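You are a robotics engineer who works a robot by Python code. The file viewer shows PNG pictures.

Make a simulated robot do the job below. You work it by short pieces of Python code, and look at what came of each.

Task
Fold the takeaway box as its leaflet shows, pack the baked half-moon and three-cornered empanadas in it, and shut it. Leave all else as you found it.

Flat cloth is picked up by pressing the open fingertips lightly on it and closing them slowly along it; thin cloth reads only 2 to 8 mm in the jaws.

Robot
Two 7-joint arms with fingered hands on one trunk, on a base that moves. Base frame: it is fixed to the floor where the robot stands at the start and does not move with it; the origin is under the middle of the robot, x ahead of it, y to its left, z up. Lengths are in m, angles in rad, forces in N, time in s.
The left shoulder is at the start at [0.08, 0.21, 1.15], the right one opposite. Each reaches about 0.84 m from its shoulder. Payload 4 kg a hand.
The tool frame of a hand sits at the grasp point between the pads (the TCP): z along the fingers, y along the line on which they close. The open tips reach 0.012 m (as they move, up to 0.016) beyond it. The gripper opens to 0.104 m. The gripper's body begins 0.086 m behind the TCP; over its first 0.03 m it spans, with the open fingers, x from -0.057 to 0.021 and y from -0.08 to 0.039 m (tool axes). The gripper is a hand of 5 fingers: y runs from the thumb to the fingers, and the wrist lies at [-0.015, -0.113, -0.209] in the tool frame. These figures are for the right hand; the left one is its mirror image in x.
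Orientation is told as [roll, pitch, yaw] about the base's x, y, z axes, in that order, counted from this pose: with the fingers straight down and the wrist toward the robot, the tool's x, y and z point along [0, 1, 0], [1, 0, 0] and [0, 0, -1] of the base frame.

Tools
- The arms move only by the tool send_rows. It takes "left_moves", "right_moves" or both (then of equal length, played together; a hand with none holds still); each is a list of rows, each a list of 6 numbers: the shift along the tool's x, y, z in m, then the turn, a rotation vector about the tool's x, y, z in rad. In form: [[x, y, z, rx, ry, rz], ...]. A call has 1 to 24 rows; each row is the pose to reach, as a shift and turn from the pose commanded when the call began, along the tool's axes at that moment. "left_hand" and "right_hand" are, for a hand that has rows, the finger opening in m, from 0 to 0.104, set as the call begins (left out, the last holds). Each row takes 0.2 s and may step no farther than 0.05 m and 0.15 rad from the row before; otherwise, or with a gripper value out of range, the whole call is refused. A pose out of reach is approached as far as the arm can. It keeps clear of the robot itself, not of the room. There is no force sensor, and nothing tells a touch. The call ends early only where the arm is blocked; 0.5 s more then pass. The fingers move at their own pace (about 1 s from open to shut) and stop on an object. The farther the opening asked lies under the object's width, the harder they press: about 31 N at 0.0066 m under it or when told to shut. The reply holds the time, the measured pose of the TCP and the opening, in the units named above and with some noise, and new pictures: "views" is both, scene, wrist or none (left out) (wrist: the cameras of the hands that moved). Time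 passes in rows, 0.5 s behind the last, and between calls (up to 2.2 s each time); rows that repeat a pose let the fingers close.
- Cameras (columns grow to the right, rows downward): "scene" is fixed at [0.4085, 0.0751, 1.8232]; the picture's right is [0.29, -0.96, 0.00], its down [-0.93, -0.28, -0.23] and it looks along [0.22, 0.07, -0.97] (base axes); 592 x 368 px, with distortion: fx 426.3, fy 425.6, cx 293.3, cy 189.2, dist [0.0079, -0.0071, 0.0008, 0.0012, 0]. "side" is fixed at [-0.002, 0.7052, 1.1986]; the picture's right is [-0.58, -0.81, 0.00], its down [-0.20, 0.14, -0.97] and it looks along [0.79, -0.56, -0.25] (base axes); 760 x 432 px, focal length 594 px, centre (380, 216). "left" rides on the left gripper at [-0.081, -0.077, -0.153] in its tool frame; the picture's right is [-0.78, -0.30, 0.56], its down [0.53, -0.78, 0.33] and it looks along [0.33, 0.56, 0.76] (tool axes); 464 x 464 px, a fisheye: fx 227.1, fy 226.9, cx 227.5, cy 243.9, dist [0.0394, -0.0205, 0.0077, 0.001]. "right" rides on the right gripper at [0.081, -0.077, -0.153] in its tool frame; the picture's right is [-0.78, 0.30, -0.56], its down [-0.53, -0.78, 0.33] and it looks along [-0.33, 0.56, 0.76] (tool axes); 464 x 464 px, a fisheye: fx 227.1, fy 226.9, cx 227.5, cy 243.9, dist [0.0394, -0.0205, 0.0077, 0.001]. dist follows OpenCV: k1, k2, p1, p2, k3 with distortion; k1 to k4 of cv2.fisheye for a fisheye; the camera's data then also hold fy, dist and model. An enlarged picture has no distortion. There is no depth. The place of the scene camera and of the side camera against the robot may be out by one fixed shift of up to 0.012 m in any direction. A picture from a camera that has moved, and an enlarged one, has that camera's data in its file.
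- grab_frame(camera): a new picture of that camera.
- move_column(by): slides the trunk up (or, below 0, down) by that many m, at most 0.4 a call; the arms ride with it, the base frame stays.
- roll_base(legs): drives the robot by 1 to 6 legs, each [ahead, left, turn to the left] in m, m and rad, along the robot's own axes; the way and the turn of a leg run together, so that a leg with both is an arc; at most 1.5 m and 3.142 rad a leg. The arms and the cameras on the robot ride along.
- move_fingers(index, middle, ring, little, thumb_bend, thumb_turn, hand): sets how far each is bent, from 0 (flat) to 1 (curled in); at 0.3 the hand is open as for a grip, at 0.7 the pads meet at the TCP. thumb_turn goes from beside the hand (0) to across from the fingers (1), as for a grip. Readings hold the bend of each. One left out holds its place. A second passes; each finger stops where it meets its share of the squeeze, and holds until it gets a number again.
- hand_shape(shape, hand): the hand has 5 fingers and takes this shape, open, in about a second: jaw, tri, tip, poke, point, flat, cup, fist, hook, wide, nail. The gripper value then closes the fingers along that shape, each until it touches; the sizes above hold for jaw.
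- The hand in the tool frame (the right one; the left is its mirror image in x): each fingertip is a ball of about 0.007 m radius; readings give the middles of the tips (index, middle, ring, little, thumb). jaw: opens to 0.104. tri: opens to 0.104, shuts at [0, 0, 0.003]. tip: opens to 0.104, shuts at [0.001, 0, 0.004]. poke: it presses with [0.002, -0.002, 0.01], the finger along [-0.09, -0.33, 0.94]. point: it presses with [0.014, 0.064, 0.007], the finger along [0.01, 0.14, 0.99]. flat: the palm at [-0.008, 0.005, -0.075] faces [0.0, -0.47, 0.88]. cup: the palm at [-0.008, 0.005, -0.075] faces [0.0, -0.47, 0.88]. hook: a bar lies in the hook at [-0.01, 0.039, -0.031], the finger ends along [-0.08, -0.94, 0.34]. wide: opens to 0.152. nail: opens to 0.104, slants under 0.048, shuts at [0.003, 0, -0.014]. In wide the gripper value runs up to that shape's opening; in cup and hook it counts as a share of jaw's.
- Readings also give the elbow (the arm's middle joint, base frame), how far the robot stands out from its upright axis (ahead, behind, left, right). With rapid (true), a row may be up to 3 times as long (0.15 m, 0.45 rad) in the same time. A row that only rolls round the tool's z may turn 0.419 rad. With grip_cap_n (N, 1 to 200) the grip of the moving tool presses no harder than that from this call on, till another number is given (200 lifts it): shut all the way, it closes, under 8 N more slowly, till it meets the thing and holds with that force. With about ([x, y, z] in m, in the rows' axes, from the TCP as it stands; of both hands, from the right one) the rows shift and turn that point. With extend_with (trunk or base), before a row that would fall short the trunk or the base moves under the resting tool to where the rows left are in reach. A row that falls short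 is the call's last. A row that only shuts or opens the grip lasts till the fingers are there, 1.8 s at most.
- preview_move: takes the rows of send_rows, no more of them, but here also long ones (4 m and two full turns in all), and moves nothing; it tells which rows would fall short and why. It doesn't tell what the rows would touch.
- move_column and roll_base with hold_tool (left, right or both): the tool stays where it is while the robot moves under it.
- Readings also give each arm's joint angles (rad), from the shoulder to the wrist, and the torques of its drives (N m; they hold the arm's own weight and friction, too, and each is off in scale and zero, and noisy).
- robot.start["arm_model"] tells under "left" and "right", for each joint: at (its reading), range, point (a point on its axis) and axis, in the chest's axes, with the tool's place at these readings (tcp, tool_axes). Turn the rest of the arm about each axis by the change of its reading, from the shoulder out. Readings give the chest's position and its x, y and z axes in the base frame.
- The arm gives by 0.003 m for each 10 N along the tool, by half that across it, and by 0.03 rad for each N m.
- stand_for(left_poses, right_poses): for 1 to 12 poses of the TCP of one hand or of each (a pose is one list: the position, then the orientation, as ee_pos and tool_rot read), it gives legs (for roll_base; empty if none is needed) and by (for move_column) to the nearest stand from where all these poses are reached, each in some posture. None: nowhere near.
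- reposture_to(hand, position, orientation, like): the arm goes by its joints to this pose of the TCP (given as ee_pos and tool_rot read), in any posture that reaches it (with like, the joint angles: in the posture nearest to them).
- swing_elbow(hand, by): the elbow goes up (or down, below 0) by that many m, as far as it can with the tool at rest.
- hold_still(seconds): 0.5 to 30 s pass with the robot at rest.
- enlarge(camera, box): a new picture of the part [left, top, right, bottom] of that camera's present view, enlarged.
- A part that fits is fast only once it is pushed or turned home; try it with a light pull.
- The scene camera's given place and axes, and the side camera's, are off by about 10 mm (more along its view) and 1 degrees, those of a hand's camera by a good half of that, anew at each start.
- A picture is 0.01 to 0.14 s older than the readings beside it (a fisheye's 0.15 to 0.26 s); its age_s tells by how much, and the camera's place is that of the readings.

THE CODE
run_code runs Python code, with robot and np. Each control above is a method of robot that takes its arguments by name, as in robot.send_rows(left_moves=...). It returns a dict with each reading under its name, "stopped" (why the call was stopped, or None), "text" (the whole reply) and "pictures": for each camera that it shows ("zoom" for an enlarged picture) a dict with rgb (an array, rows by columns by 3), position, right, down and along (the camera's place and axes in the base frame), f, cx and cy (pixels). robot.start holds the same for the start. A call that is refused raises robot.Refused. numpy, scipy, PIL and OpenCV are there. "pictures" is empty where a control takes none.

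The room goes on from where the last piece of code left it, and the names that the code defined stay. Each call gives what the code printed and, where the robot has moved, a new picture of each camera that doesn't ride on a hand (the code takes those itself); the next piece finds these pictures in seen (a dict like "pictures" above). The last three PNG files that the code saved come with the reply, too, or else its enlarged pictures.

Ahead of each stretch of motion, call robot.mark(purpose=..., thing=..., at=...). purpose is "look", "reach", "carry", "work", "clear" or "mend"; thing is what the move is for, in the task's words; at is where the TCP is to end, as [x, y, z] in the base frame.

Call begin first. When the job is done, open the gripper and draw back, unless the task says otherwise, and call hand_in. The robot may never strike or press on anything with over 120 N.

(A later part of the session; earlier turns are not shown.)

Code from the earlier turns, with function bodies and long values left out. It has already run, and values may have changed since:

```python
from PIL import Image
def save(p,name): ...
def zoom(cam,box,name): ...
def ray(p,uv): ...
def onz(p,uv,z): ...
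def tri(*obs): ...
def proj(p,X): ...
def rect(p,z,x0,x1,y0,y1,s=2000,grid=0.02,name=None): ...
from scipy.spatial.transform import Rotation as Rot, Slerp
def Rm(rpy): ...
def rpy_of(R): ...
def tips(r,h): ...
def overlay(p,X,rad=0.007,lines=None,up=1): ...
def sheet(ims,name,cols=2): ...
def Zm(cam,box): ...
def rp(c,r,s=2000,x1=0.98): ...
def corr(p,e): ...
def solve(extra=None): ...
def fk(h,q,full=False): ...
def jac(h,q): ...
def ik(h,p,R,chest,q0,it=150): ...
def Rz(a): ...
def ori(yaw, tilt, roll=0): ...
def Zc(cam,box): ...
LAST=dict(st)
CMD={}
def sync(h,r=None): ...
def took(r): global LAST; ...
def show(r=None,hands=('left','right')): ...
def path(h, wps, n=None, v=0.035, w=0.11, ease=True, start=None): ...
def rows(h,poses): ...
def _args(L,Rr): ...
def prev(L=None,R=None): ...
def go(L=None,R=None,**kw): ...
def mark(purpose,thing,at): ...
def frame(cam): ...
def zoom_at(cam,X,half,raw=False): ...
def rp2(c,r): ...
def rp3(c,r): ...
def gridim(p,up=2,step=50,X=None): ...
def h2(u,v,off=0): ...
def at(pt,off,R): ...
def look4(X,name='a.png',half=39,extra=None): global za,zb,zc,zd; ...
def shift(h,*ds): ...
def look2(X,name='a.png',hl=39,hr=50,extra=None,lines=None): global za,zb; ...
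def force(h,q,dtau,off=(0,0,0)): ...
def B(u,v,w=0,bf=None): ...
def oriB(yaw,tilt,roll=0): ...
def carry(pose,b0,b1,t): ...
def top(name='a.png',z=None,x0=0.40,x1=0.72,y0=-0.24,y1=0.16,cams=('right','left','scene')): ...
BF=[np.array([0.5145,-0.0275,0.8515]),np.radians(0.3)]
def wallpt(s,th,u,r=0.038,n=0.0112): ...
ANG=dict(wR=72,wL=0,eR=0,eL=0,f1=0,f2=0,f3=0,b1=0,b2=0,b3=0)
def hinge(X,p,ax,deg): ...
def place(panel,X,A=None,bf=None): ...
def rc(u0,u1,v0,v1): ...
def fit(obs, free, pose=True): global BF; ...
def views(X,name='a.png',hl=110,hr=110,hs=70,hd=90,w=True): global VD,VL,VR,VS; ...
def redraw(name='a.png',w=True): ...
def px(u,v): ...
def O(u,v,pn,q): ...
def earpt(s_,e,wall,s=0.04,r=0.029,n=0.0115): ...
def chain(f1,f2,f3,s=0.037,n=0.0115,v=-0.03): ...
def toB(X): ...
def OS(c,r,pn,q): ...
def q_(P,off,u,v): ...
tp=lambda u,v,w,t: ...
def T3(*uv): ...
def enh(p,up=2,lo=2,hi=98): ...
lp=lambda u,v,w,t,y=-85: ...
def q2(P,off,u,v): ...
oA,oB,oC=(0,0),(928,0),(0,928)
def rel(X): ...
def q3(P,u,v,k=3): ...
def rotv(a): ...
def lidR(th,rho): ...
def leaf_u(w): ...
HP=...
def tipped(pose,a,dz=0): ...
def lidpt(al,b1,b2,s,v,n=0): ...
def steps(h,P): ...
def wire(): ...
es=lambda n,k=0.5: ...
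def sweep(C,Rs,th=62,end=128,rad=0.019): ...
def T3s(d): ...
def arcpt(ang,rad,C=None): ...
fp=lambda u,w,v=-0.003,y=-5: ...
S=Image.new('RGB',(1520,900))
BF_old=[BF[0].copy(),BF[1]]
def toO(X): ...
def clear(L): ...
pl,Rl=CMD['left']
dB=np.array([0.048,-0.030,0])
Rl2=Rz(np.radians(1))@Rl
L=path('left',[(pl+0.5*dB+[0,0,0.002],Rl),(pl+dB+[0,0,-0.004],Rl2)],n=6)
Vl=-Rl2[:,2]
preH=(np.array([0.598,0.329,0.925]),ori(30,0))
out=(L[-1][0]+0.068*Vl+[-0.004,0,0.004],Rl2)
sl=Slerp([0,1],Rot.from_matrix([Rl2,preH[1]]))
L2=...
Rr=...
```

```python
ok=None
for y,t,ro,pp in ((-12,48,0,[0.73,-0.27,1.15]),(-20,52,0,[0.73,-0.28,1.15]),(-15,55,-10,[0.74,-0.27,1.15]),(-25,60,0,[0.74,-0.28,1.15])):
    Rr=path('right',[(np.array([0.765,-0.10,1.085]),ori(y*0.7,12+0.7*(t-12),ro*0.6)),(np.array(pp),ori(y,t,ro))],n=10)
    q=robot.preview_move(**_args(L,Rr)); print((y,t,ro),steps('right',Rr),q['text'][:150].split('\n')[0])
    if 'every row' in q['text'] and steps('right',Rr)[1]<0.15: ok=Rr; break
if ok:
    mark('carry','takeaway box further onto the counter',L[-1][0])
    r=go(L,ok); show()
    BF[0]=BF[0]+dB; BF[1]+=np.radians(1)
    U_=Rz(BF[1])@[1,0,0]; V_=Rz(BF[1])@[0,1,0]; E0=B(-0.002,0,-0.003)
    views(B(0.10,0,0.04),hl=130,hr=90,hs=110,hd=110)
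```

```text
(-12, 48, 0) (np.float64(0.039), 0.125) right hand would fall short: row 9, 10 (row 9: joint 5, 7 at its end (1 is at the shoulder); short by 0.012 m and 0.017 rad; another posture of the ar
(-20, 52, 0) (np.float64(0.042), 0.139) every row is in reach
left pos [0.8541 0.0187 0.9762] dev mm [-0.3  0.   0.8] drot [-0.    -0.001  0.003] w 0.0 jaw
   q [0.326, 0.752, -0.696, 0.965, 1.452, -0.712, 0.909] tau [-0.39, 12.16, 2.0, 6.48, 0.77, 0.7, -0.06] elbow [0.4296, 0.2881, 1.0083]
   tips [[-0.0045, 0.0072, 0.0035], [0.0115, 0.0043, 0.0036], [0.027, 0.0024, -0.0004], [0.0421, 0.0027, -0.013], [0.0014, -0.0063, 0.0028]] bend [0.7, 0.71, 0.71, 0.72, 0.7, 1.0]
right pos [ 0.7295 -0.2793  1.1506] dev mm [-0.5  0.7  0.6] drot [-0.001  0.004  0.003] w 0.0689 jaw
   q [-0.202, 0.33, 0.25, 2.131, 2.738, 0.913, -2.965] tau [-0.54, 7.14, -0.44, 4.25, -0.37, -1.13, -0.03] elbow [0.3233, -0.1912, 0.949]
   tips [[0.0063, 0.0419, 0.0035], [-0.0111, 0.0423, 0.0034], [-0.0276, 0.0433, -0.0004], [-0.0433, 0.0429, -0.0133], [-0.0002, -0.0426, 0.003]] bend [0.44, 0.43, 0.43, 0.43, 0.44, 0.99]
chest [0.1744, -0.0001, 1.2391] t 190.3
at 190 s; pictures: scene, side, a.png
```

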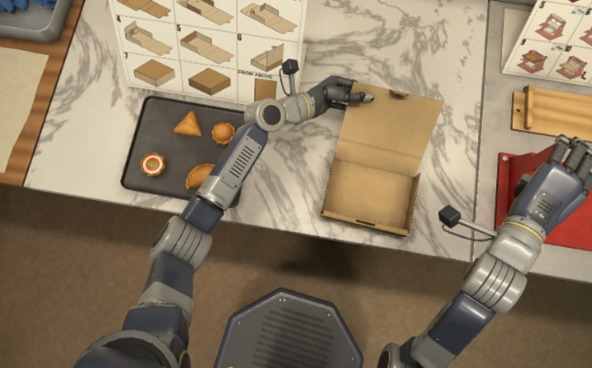

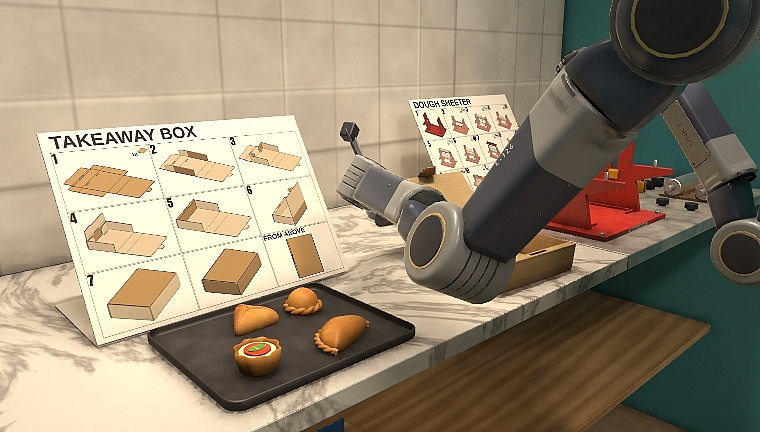

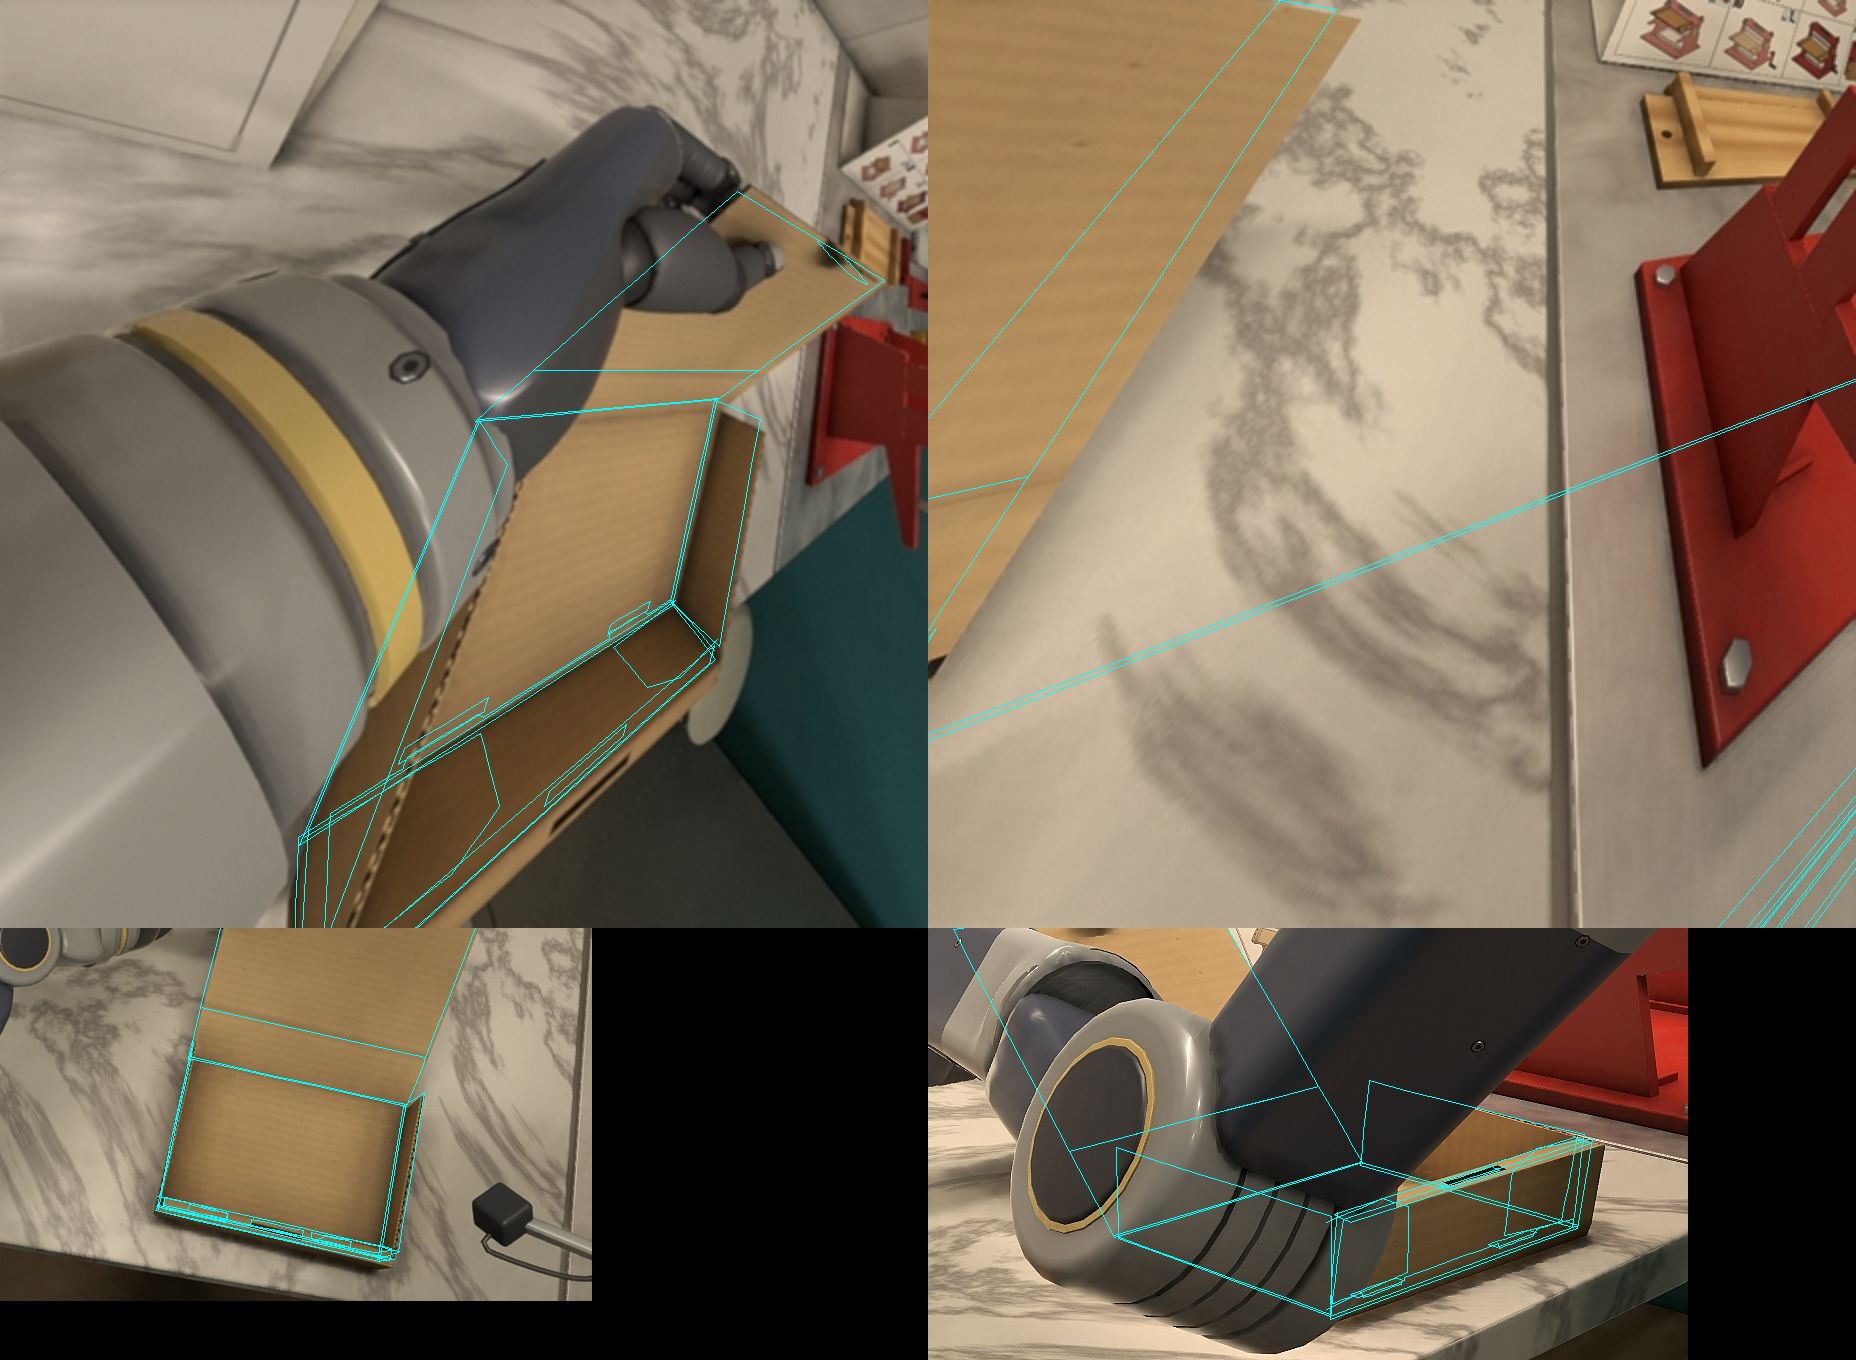

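```python
pl,Rl2=CMD['left']; Vl=-Rl2[:,2]
out=(pl+0.066*Vl+[-0.004,0,0.006],Rl2)
sl=Slerp([0,1],Rot.from_matrix([Rl2,preH[1]]))
L2=[(pl,Rl2)]+path('left',[out,(np.array([0.76,0.16,0.995]),sl(0.3).as_matrix()),(np.array([0.65,0.28,0.975]),sl(0.75).as_matrix()),preH],n=16,ease=False)
clear(L2); print(steps('left',L2)); pv=prev(L2,None)
if 'every row' in pv['text']:
    mark('reach','half-moon empanada',preH[0])
    r=go(L2,None,left_hand=0.078); show()
    views(np.array([0.602,0.328,0.865]),hl=75,hr=90,hs=40,hd=60,w=False)
    A1=zoom_at('scene',B(0.13,0,0.03),110); A4=zoom_at('side',B(0.13,0,0.06),130)
    S=Image.new('RGB',(1520,1610));S.paste(overlay(A1,None,lines=wire(),up=2),(0,0));S.paste(overlay(A4,None,lines=wire(),up=2),(0,746));S.save('b.png')
```

```text
min height 0.044 leaflet gap 0.025
(np.float64(0.038), 0.11)
every row is in reach
left fingertips at the last pose, as now bent (base frame): [[0.605, 0.329, 0.921], [0.596, 0.341, 0.921], [0.586, 0.354, 0.925], [0.579, 0.367, 0.938], [0.592, 0.327, 0.922]]
left pos [0.5991 0.3292 0.9264] dev mm [1.1 0.2 1.4] drot [-0.003  0.002  0.002] w 0.0795 jaw
   q [1.47, 0.721, -1.532, 2.066, 0.288, -1.546, 0.846] tau [-0.12, 6.85, 2.46, 4.61, -0.56, 0.65, -0.1] elbow [0.2491, 0.4073, 1.0122]
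   tips [[-0.0057, 0.0455, 0.004], [0.0114, 0.0464, 0.0044], [0.0282, 0.0457, 0.0002], [0.0415, 0.0449, -0.0131], [0.001, -0.0472, 0.0027]] bend [0.4, 0.4, 0.4, 0.42, 0.39, 0.99]
right pos [ 0.7297 -0.2791  1.1501] dev mm [-0.3  0.9  0.1] drot [-0.001  0.004  0.003] w 0.0689 jaw
   q [-0.202, 0.333, 0.248, 2.126, 2.738, 0.915, -2.967] tau [0.1, 7.25, -0.26, 4.05, -0.29, -1.26, -0.08] elbow [0.3267, -0.1899, 0.951]
   tips [[0.0063, 0.0419, 0.0035], [-0.0111, 0.0423, 0.0034], [-0.0276, 0.0433, -0.0004], [-0.0433, 0.0429, -0.0133], [-0.0002, -0.0426, 0.003]] bend [0.44, 0.43, 0.43, 0.43, 0.44, 0.99]
chest [0.1705, 0.0007, 1.2384] t 195.4
at 195 s; pictures: scene, side, a.png, b.png
```

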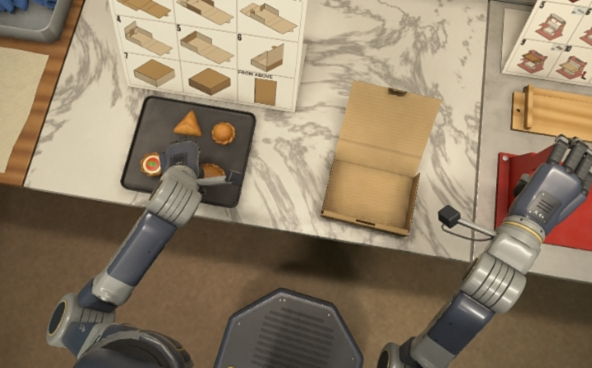

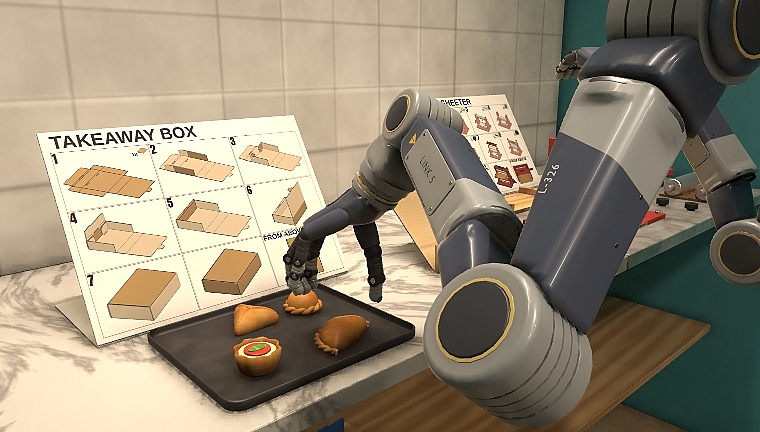

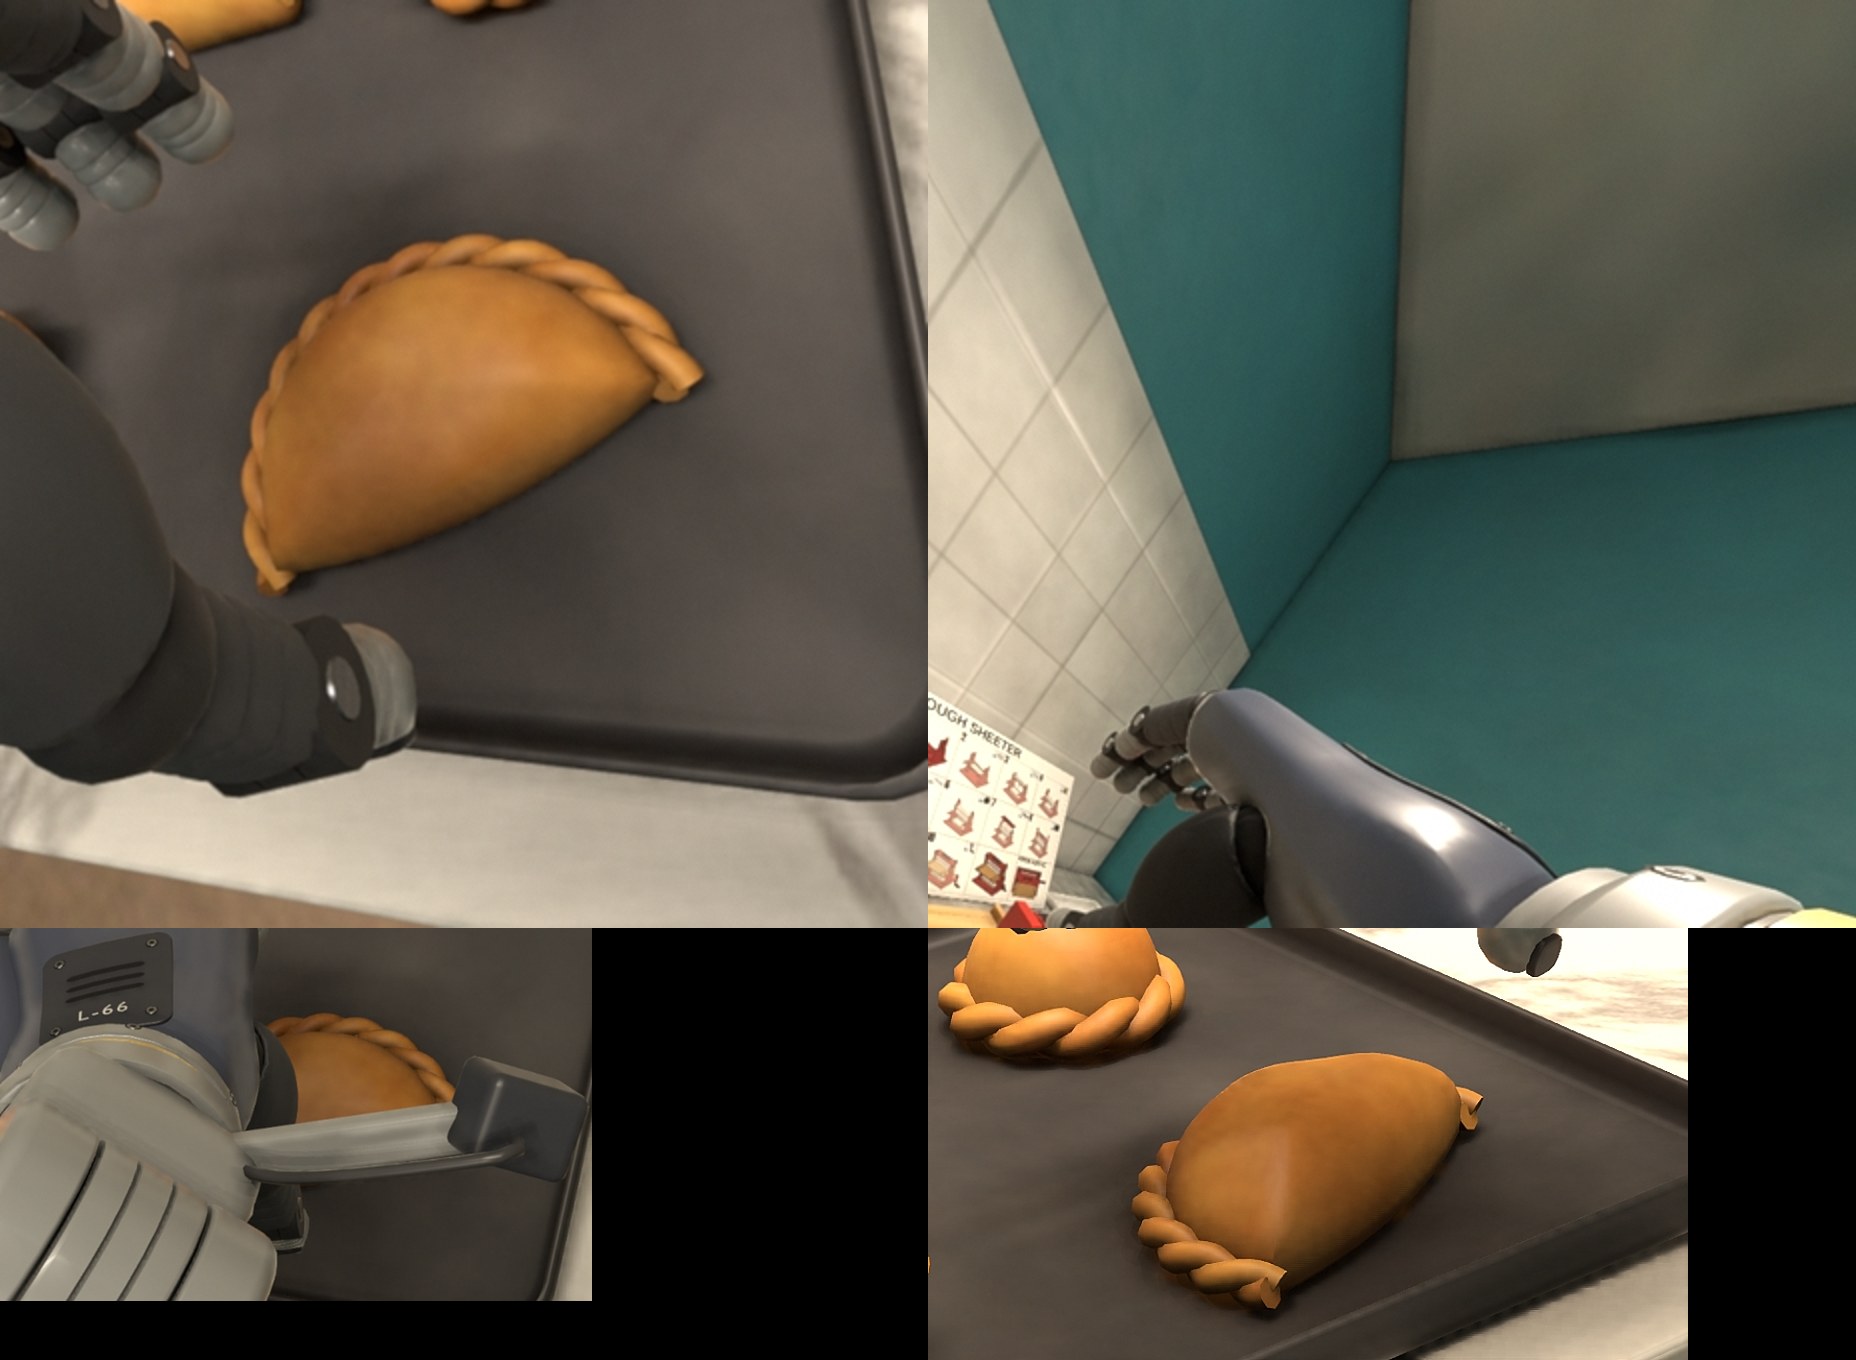

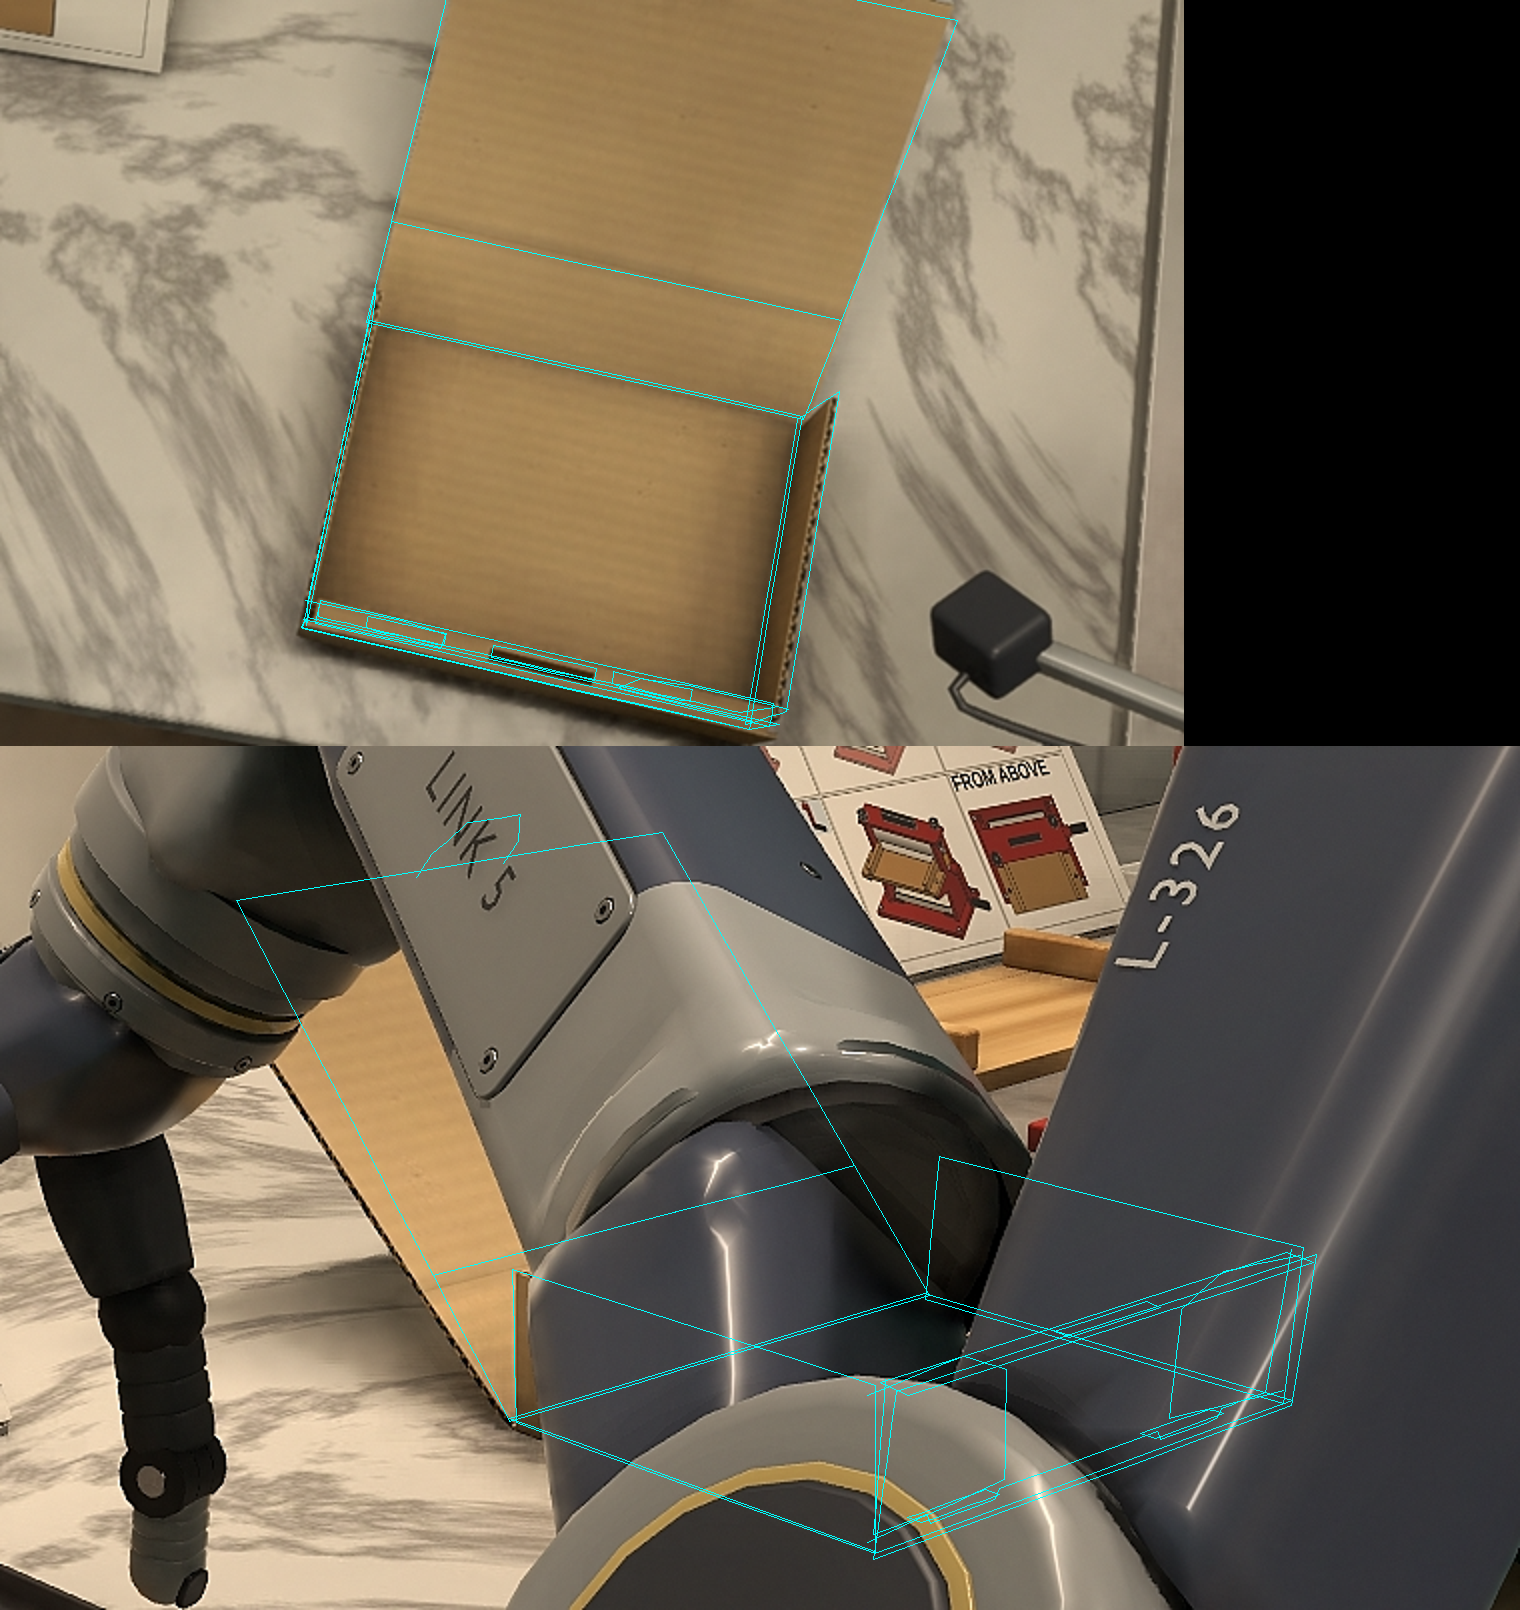

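```python
a=T3((277,582),(1272,1293)); b=T3((683,386),(1471,1110)); print(a[0].round(4),a[1],b[0].round(4),b[1])
ax=b[0]-a[0]; yawH=np.degrees(np.arctan2(ax[1],ax[0]))+90; print('yaw',yawH)
Rh_=Rz(np.radians(yawH)); m=(a[0]+b[0])/2
for z,pts in ((0.856,[(380,553),(480,516),(580,452)]),(0.861,[(245,490),(270,370),(330,295),(410,247),(480,235),(560,252),(640,300)])):
    print(z,[((onz(*px(*q),z)-m)@Rh_)[:2].round(4).tolist() for q in pts])
# straight bottom edge: left-camera rays against the side camera's silhouette
for z in (0.851,0.853,0.855,0.857):
    print(z,'left',((onz(*px(480,516),z)-m)@Rh_)[:2].round(4),'side',[((onz(*px(*q),z)-m)@Rh_)[:2].round(4).tolist() for q in ((1370,1228),(1400,1198))])
obs=[(*q2(A1,oA,377,293),'wL',(0.14,0.146,-0.001)),(*q2(A1,oA,833,399),'wR',(0.14,-0.146,-0.001)),(*q2(A1,oA,779,714),'wR',(0.002,-0.146,-0.001)),(*q2(A1,oA,310,608),'wL',(0.002,0.146,-0.001)),(*q2(A1,oA,952,4),'b2',(0.331,-0.098,0)),(*q2(A4,(0,746),516,1273),'wL',(0.14,0.146,-0.003)),(*q2(A4,(0,746),512,1424),'base',(0.1415,0.098,-0.0015)),(*q2(A1,oA,803,424),'base',(0.14,-0.096,0))]
fit(obs,['b1','wL','wR'])
U_=Rz(BF[1])@[1,0,0]; V_=Rz(BF[1])@[0,1,0]; E0=B(-0.002,0,-0.003)
```

```text
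[0.5656 0.36   0.8559] [0.00017814717667190833, 0.0001781471766718849] [0.6104 0.2809 0.8569] [0.00043378047509985414, 0.0004337804750997072]
yaw 29.562448173730857
0.856 [[-0.0035, 0.0215], [-0.0053, -0.0006], [-0.0027, -0.0234]]
0.861 [[0.0186, 0.0435], [0.0393, 0.0287], [0.0475, 0.0094], [0.0478, -0.0112], [0.0423, -0.0256], [0.031, -0.0382], [0.0155, -0.047]]
0.851 left [-0.0042  0.0011] side [[-0.0001, 0.0036], [0.0006, -0.0114]]
0.853 left [-0.0046  0.0004] side [[-0.002, 0.0072], [-0.0013, -0.0077]]
0.855 left [-0.0051 -0.0003] side [[-0.0039, 0.0108], [-0.0032, -0.0041]]
0.857 left [-0.0055 -0.0009] side [[-0.0058, 0.0144], [-0.0051, -0.0004]]
BF [ 0.6006 -0.0534  0.8515] 3.58 {'b1': np.float64(39.2), 'wL': np.float64(87.3), 'wR': np.float64(91.0)} res mm [0.6 1.5 0.7 0.5 0.3 0.6 0.9 0.6]
at 195 s; pictures: none, as the robot has not moved
```

```python
gH=m+Rh_@[0.0212,-0.003,0]; gH[2]=0.8637; RH=ori(yawH,0)
L=path('left',[(gH+[-0.001,0,0.025],RH),(gH,RH)],n=4)
mark('reach','half-moon empanada',gH)
r=go(L,None,left_hand=0.072); show()
if abs(LAST['left_ee_pos'][2]-gH[2])<0.003:
    r=go([(gH,RH)],None,left_hand=0.0,grip_cap_n=8); show()
views(np.array([0.602,0.328,0.865]),hl=80,hr=90,hs=40,hd=60,w=False)
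```

```text
left pos [0.608  0.3292 0.866 ] dev mm [0.1 0.9 2.3] drot [-0.003 -0.007  0.001] w 0.0696 jaw
   q [1.573, 0.651, -1.724, 1.934, 0.168, -1.332, 0.867] tau [0.08, 4.84, 1.6, 4.28, -0.5, 0.41, 0.01] elbow [0.2308, 0.3948, 1.0002]
   tips [[-0.0059, 0.0433, 0.0037], [0.0109, 0.0422, 0.0038], [0.0278, 0.043, -0.0005], [0.0437, 0.0445, -0.0127], [0.0, -0.0437, 0.0038]] bend [0.42, 0.43, 0.42, 0.43, 0.44, 0.99]
right pos [ 0.7294 -0.2793  1.1502] dev mm [-0.6  0.7  0.2] drot [-0.001  0.002  0.002] w 0.0689 jaw
   q [-0.202, 0.333, 0.248, 2.126, 2.738, 0.913, -2.965] tau [-0.02, 6.53, -0.27, 4.01, -0.27, -1.23, -0.08] elbow [0.3267, -0.1899, 0.951]
   tips [[0.0063, 0.0419, 0.0035], [-0.0111, 0.0423, 0.0034], [-0.0276, 0.0433, -0.0004], [-0.0433, 0.0429, -0.0133], [-0.0002, -0.0426, 0.003]] bend [0.44, 0.43, 0.43, 0.43, 0.44, 0.99]
chest [0.1701, 0.0004, 1.2386] t 196.7
left pos [0.608  0.3295 0.8657] dev mm [0.1 1.2 2. ] drot [-0.001 -0.     0.001] w 0.0507 jaw
   q [1.564, 0.654, -1.716, 1.932, 0.175, -1.337, 0.866] tau [-0.68, 5.1, 1.33, 3.87, -0.08, 0.16, -0.14] elbow [0.2294, 0.3972, 1.0013]
   tips [[-0.0058, 0.0316, 0.0039], [0.0113, 0.0323, 0.0038], [0.0278, 0.0287, -0.0001], [0.0436, 0.0267, -0.0117], [0.0006, -0.034, 0.0031]] bend [0.5, 0.51, 0.55, 0.57, 0.51, 1.0]
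right pos [ 0.7302 -0.279   1.1493] dev mm [ 0.2  1.  -0.7] drot [-0.001  0.003  0.005] w 0.0689 jaw
   q [-0.202, 0.333, 0.248, 2.126, 2.738, 0.913, -2.967] tau [0.06, 7.33, -0.31, 4.37, -0.25, -1.18, -0.09] elbow [0.3267, -0.1899, 0.951]
   tips [[0.0063, 0.0419, 0.0035], [-0.0111, 0.0423, 0.0034], [-0.0276, 0.0433, -0.0004], [-0.0433, 0.0429, -0.0133], [-0.0002, -0.0426, 0.003]] bend [0.44, 0.43, 0.43, 0.43, 0.44, 0.99]
chest [0.1704, 0.0006, 1.2386] t 197.8
at 198 s; pictures: scene, side, a.png
```

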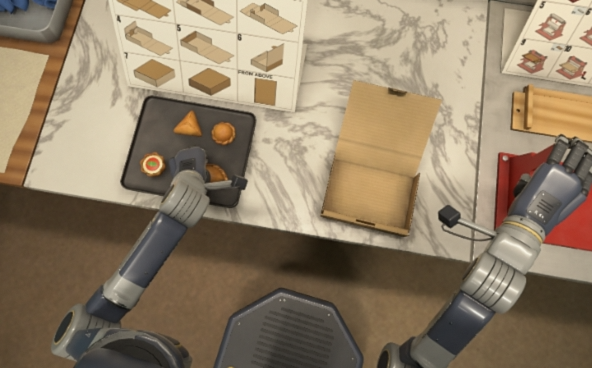

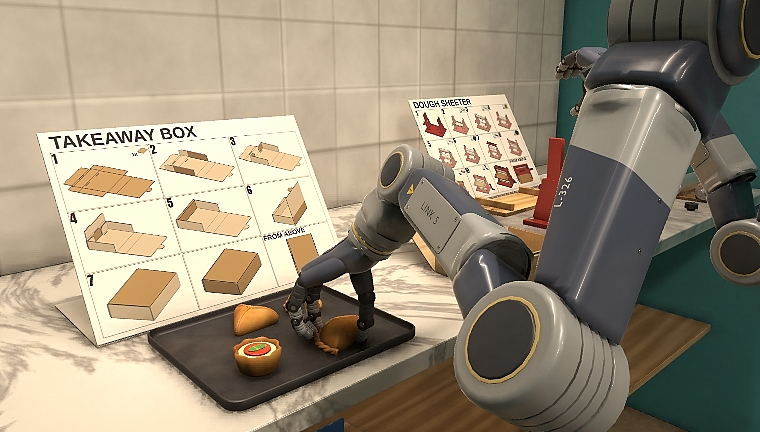

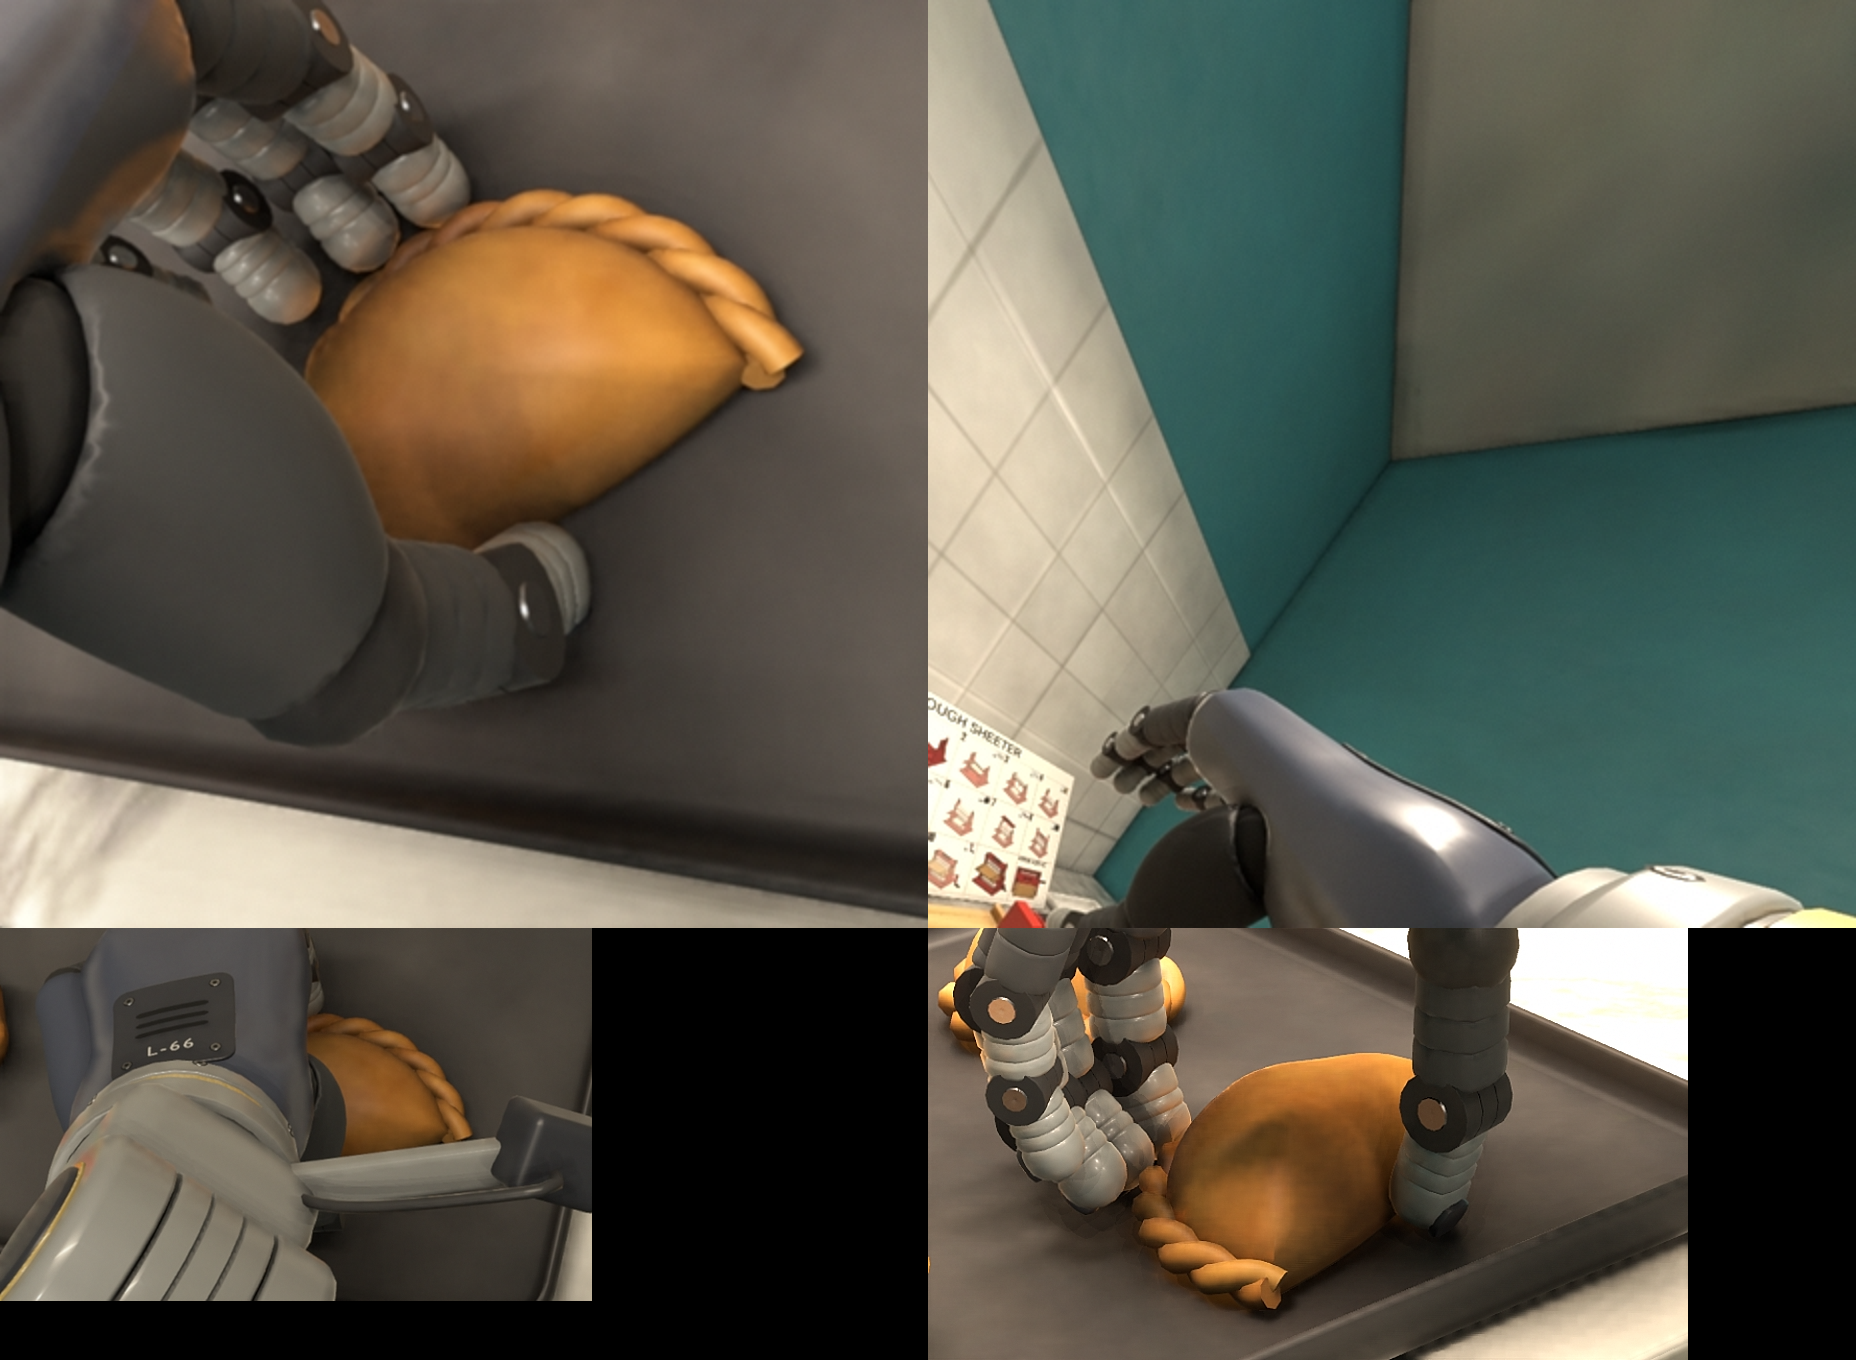

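```python
import inspect
show()
print(CMD)
print(ANG)
views(np.array([0.61,0.33,0.865]))
```

```text
left pos [0.608  0.3295 0.8657] dev mm [0.1 1.2 2. ] drot [-0.001 -0.     0.001] w 0.0507 jaw
   q [1.564, 0.654, -1.716, 1.932, 0.175, -1.337, 0.866] tau [-0.68, 5.1, 1.33, 3.87, -0.08, 0.16, -0.14] elbow [0.2294, 0.3972, 1.0013]
   tips [[-0.0058, 0.0316, 0.0039], [0.0113, 0.0323, 0.0038], [0.0278, 0.0287, -0.0001], [0.0436, 0.0267, -0.0117], [0.0006, -0.034, 0.0031]] bend [0.5, 0.51, 0.55, 0.57, 0.51, 1.0]
right pos [ 0.7302 -0.279   1.1493] dev mm [ 0.2  1.  -0.7] drot [-0.001  0.003  0.005] w 0.0689 jaw
   q [-0.202, 0.333, 0.248, 2.126, 2.738, 0.913, -2.967] tau [0.06, 7.33, -0.31, 4.37, -0.25, -1.18, -0.09] elbow [0.3267, -0.1899, 0.951]
   tips [[0.0063, 0.0419, 0.0035], [-0.0111, 0.0423, 0.0034], [-0.0276, 0.0433, -0.0004], [-0.0433, 0.0429, -0.0133], [-0.0002, -0.0426, 0.003]] bend [0.44, 0.43, 0.43, 0.43, 0.44, 0.99]
chest [0.1704, 0.0006, 1.2386] t 197.8
{'left': (array([0.6079, 0.3283, 0.8637]), array([[-0.4934,  0.8698,  0.    ],
       [ 0.8698,  0.4934,  0.    ],
       [ 0.    ,  0.    , -1.    ]])), 'right': (array([ 0.73, -0.28,  1.15]), array([[ 0.342 ,  0.5785,  0.7405],
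       [ 0.9397, -0.2106, -0.2695],
       [ 0.    ,  0.788 , -0.6157]]))}
{'wR': np.float64(90.98115256320136), 'wL': np.float64(87.31069609072264), 'eR': 90, 'eL': 90, 'f1': 84.5, 'f2': 89, 'f3': 92, 'b1': np.float64(39.20850427028515), 'b2': 0, 'b3': 81}
at 198 s; pictures: a.png
```

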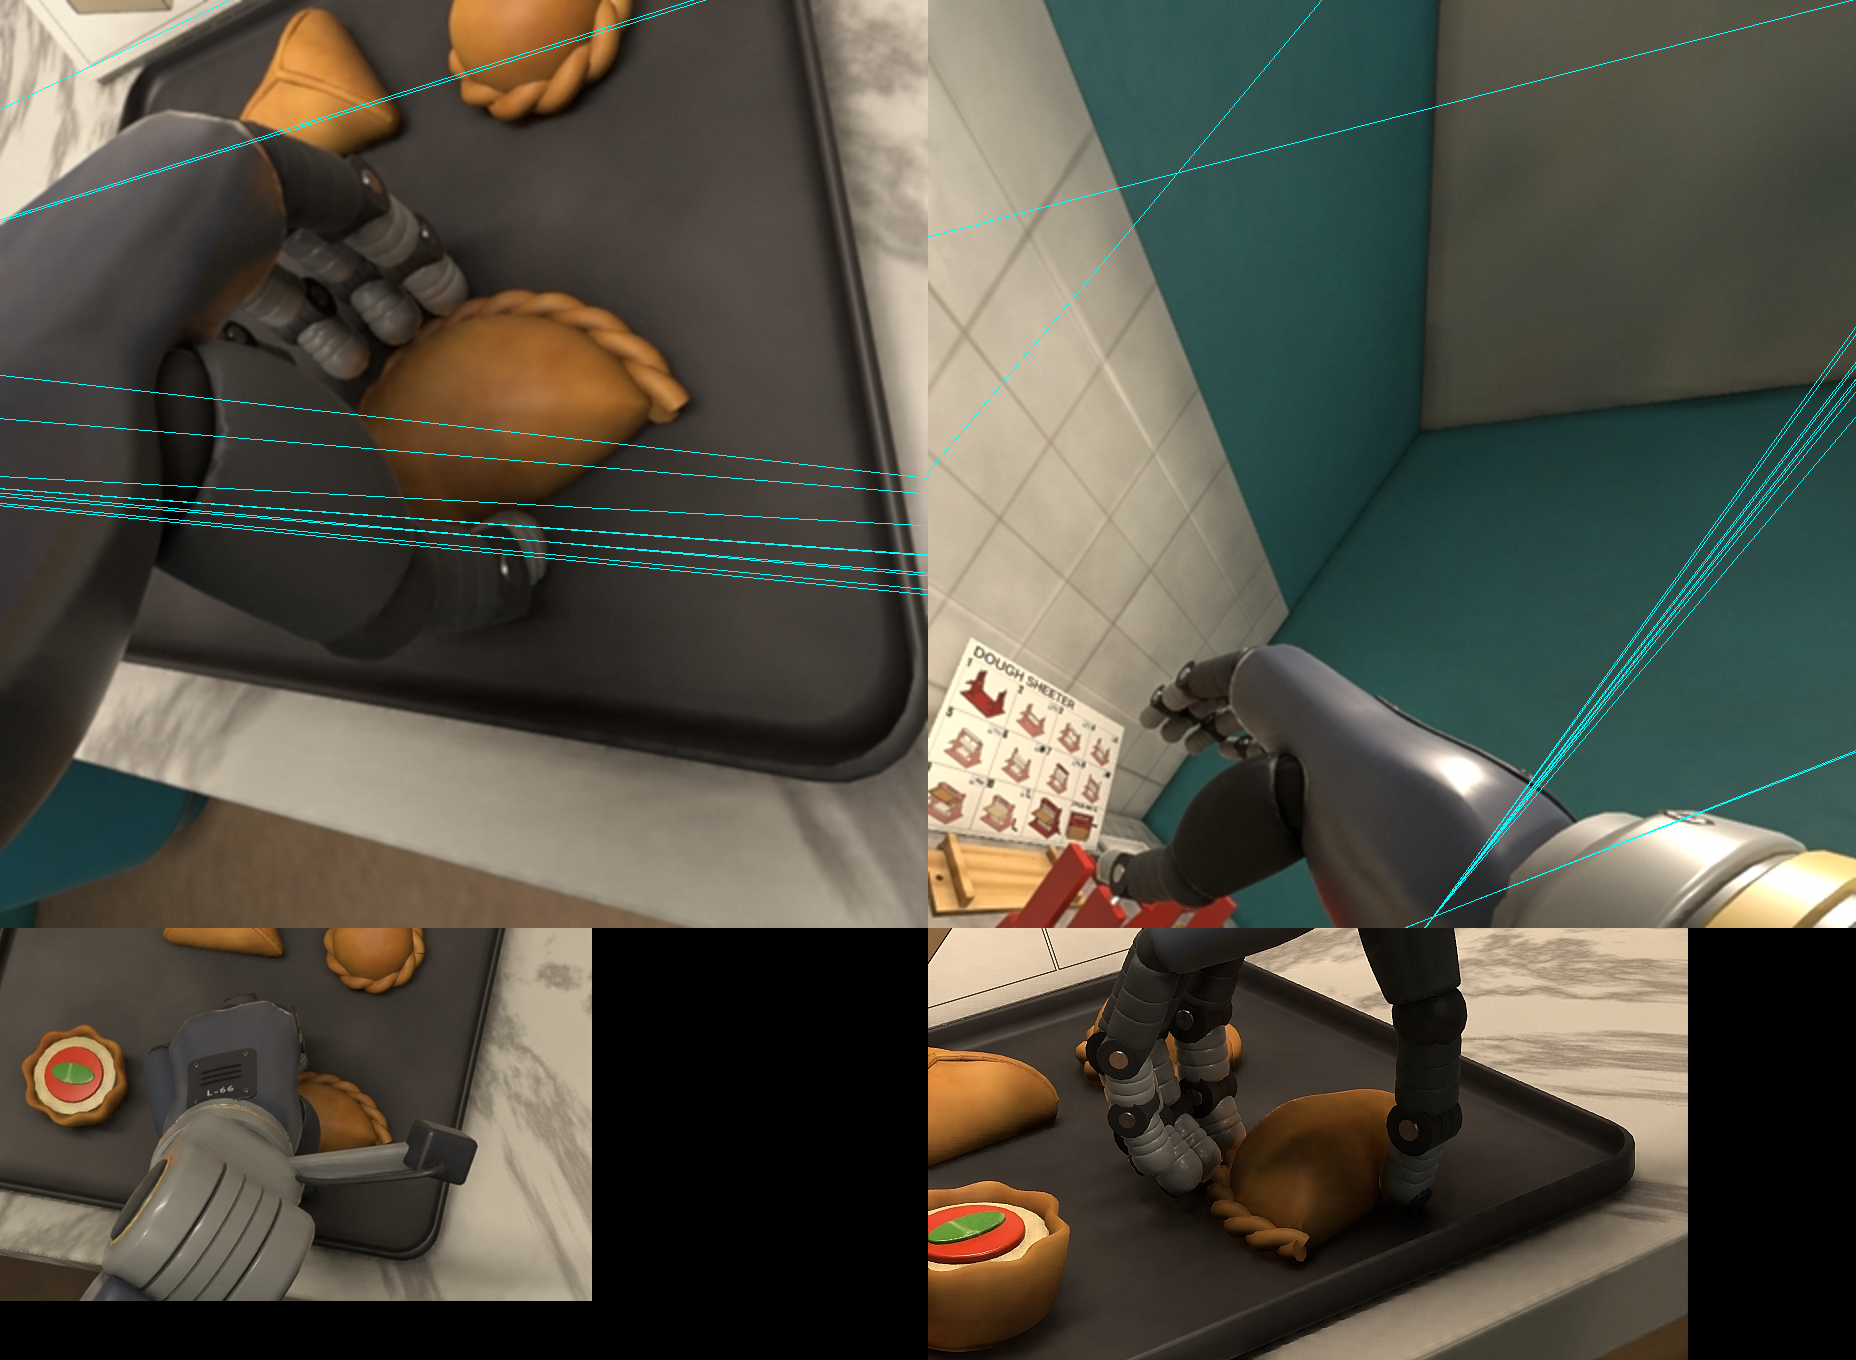

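```python
f=frame('scene'); d=frame('side')
I=Image.new('RGB',(1776,1104+864))
I.paste(Image.fromarray(np.asarray(f['rgb']).astype(np.uint8)).resize((1776,1104),Image.BICUBIC),(0,0))
I.paste(Image.fromarray(np.asarray(d['rgb']).astype(np.uint8)).resize((1520,864),Image.BICUBIC),(0,1104))
I.save('b.png')
print(HP)
pH=B(0.0887,0.033,0); pH[2]=0.865; print(pH)
```

```text
[[-0.024  0.055  0.005]
 [-0.024  0.06  -0.05 ]
 [-0.024  0.039 -0.086]
 [-0.024 -0.08  -0.086]
 [-0.024 -0.08  -0.116]
 [-0.024  0.02  -0.116]
 [ 0.058  0.055  0.005]
 [ 0.058  0.06  -0.05 ]
 [ 0.058  0.039 -0.086]
 [ 0.058 -0.08  -0.086]
 [ 0.058 -0.08  -0.116]
 [ 0.058  0.02  -0.116]
 [ 0.    -0.06   0.01 ]
 [-0.099 -0.095 -0.171]
 [-0.099 -0.095 -0.135]
 [-0.099 -0.059 -0.171]
 [-0.099 -0.059 -0.135]
 [-0.063 -0.095 -0.171]
 [-0.063 -0.095 -0.135]
 [-0.063 -0.059 -0.171]
 [-0.063 -0.059 -0.135]
 [ 0.065 -0.113 -0.209]
 [-0.035 -0.113 -0.209]
 [ 0.015 -0.063 -0.209]
 [ 0.015 -0.163 -0.209]
 [ 0.015 -0.113 -0.259]]
[ 0.687  -0.0149  0.865 ]
at 198 s; pictures: b.png
```

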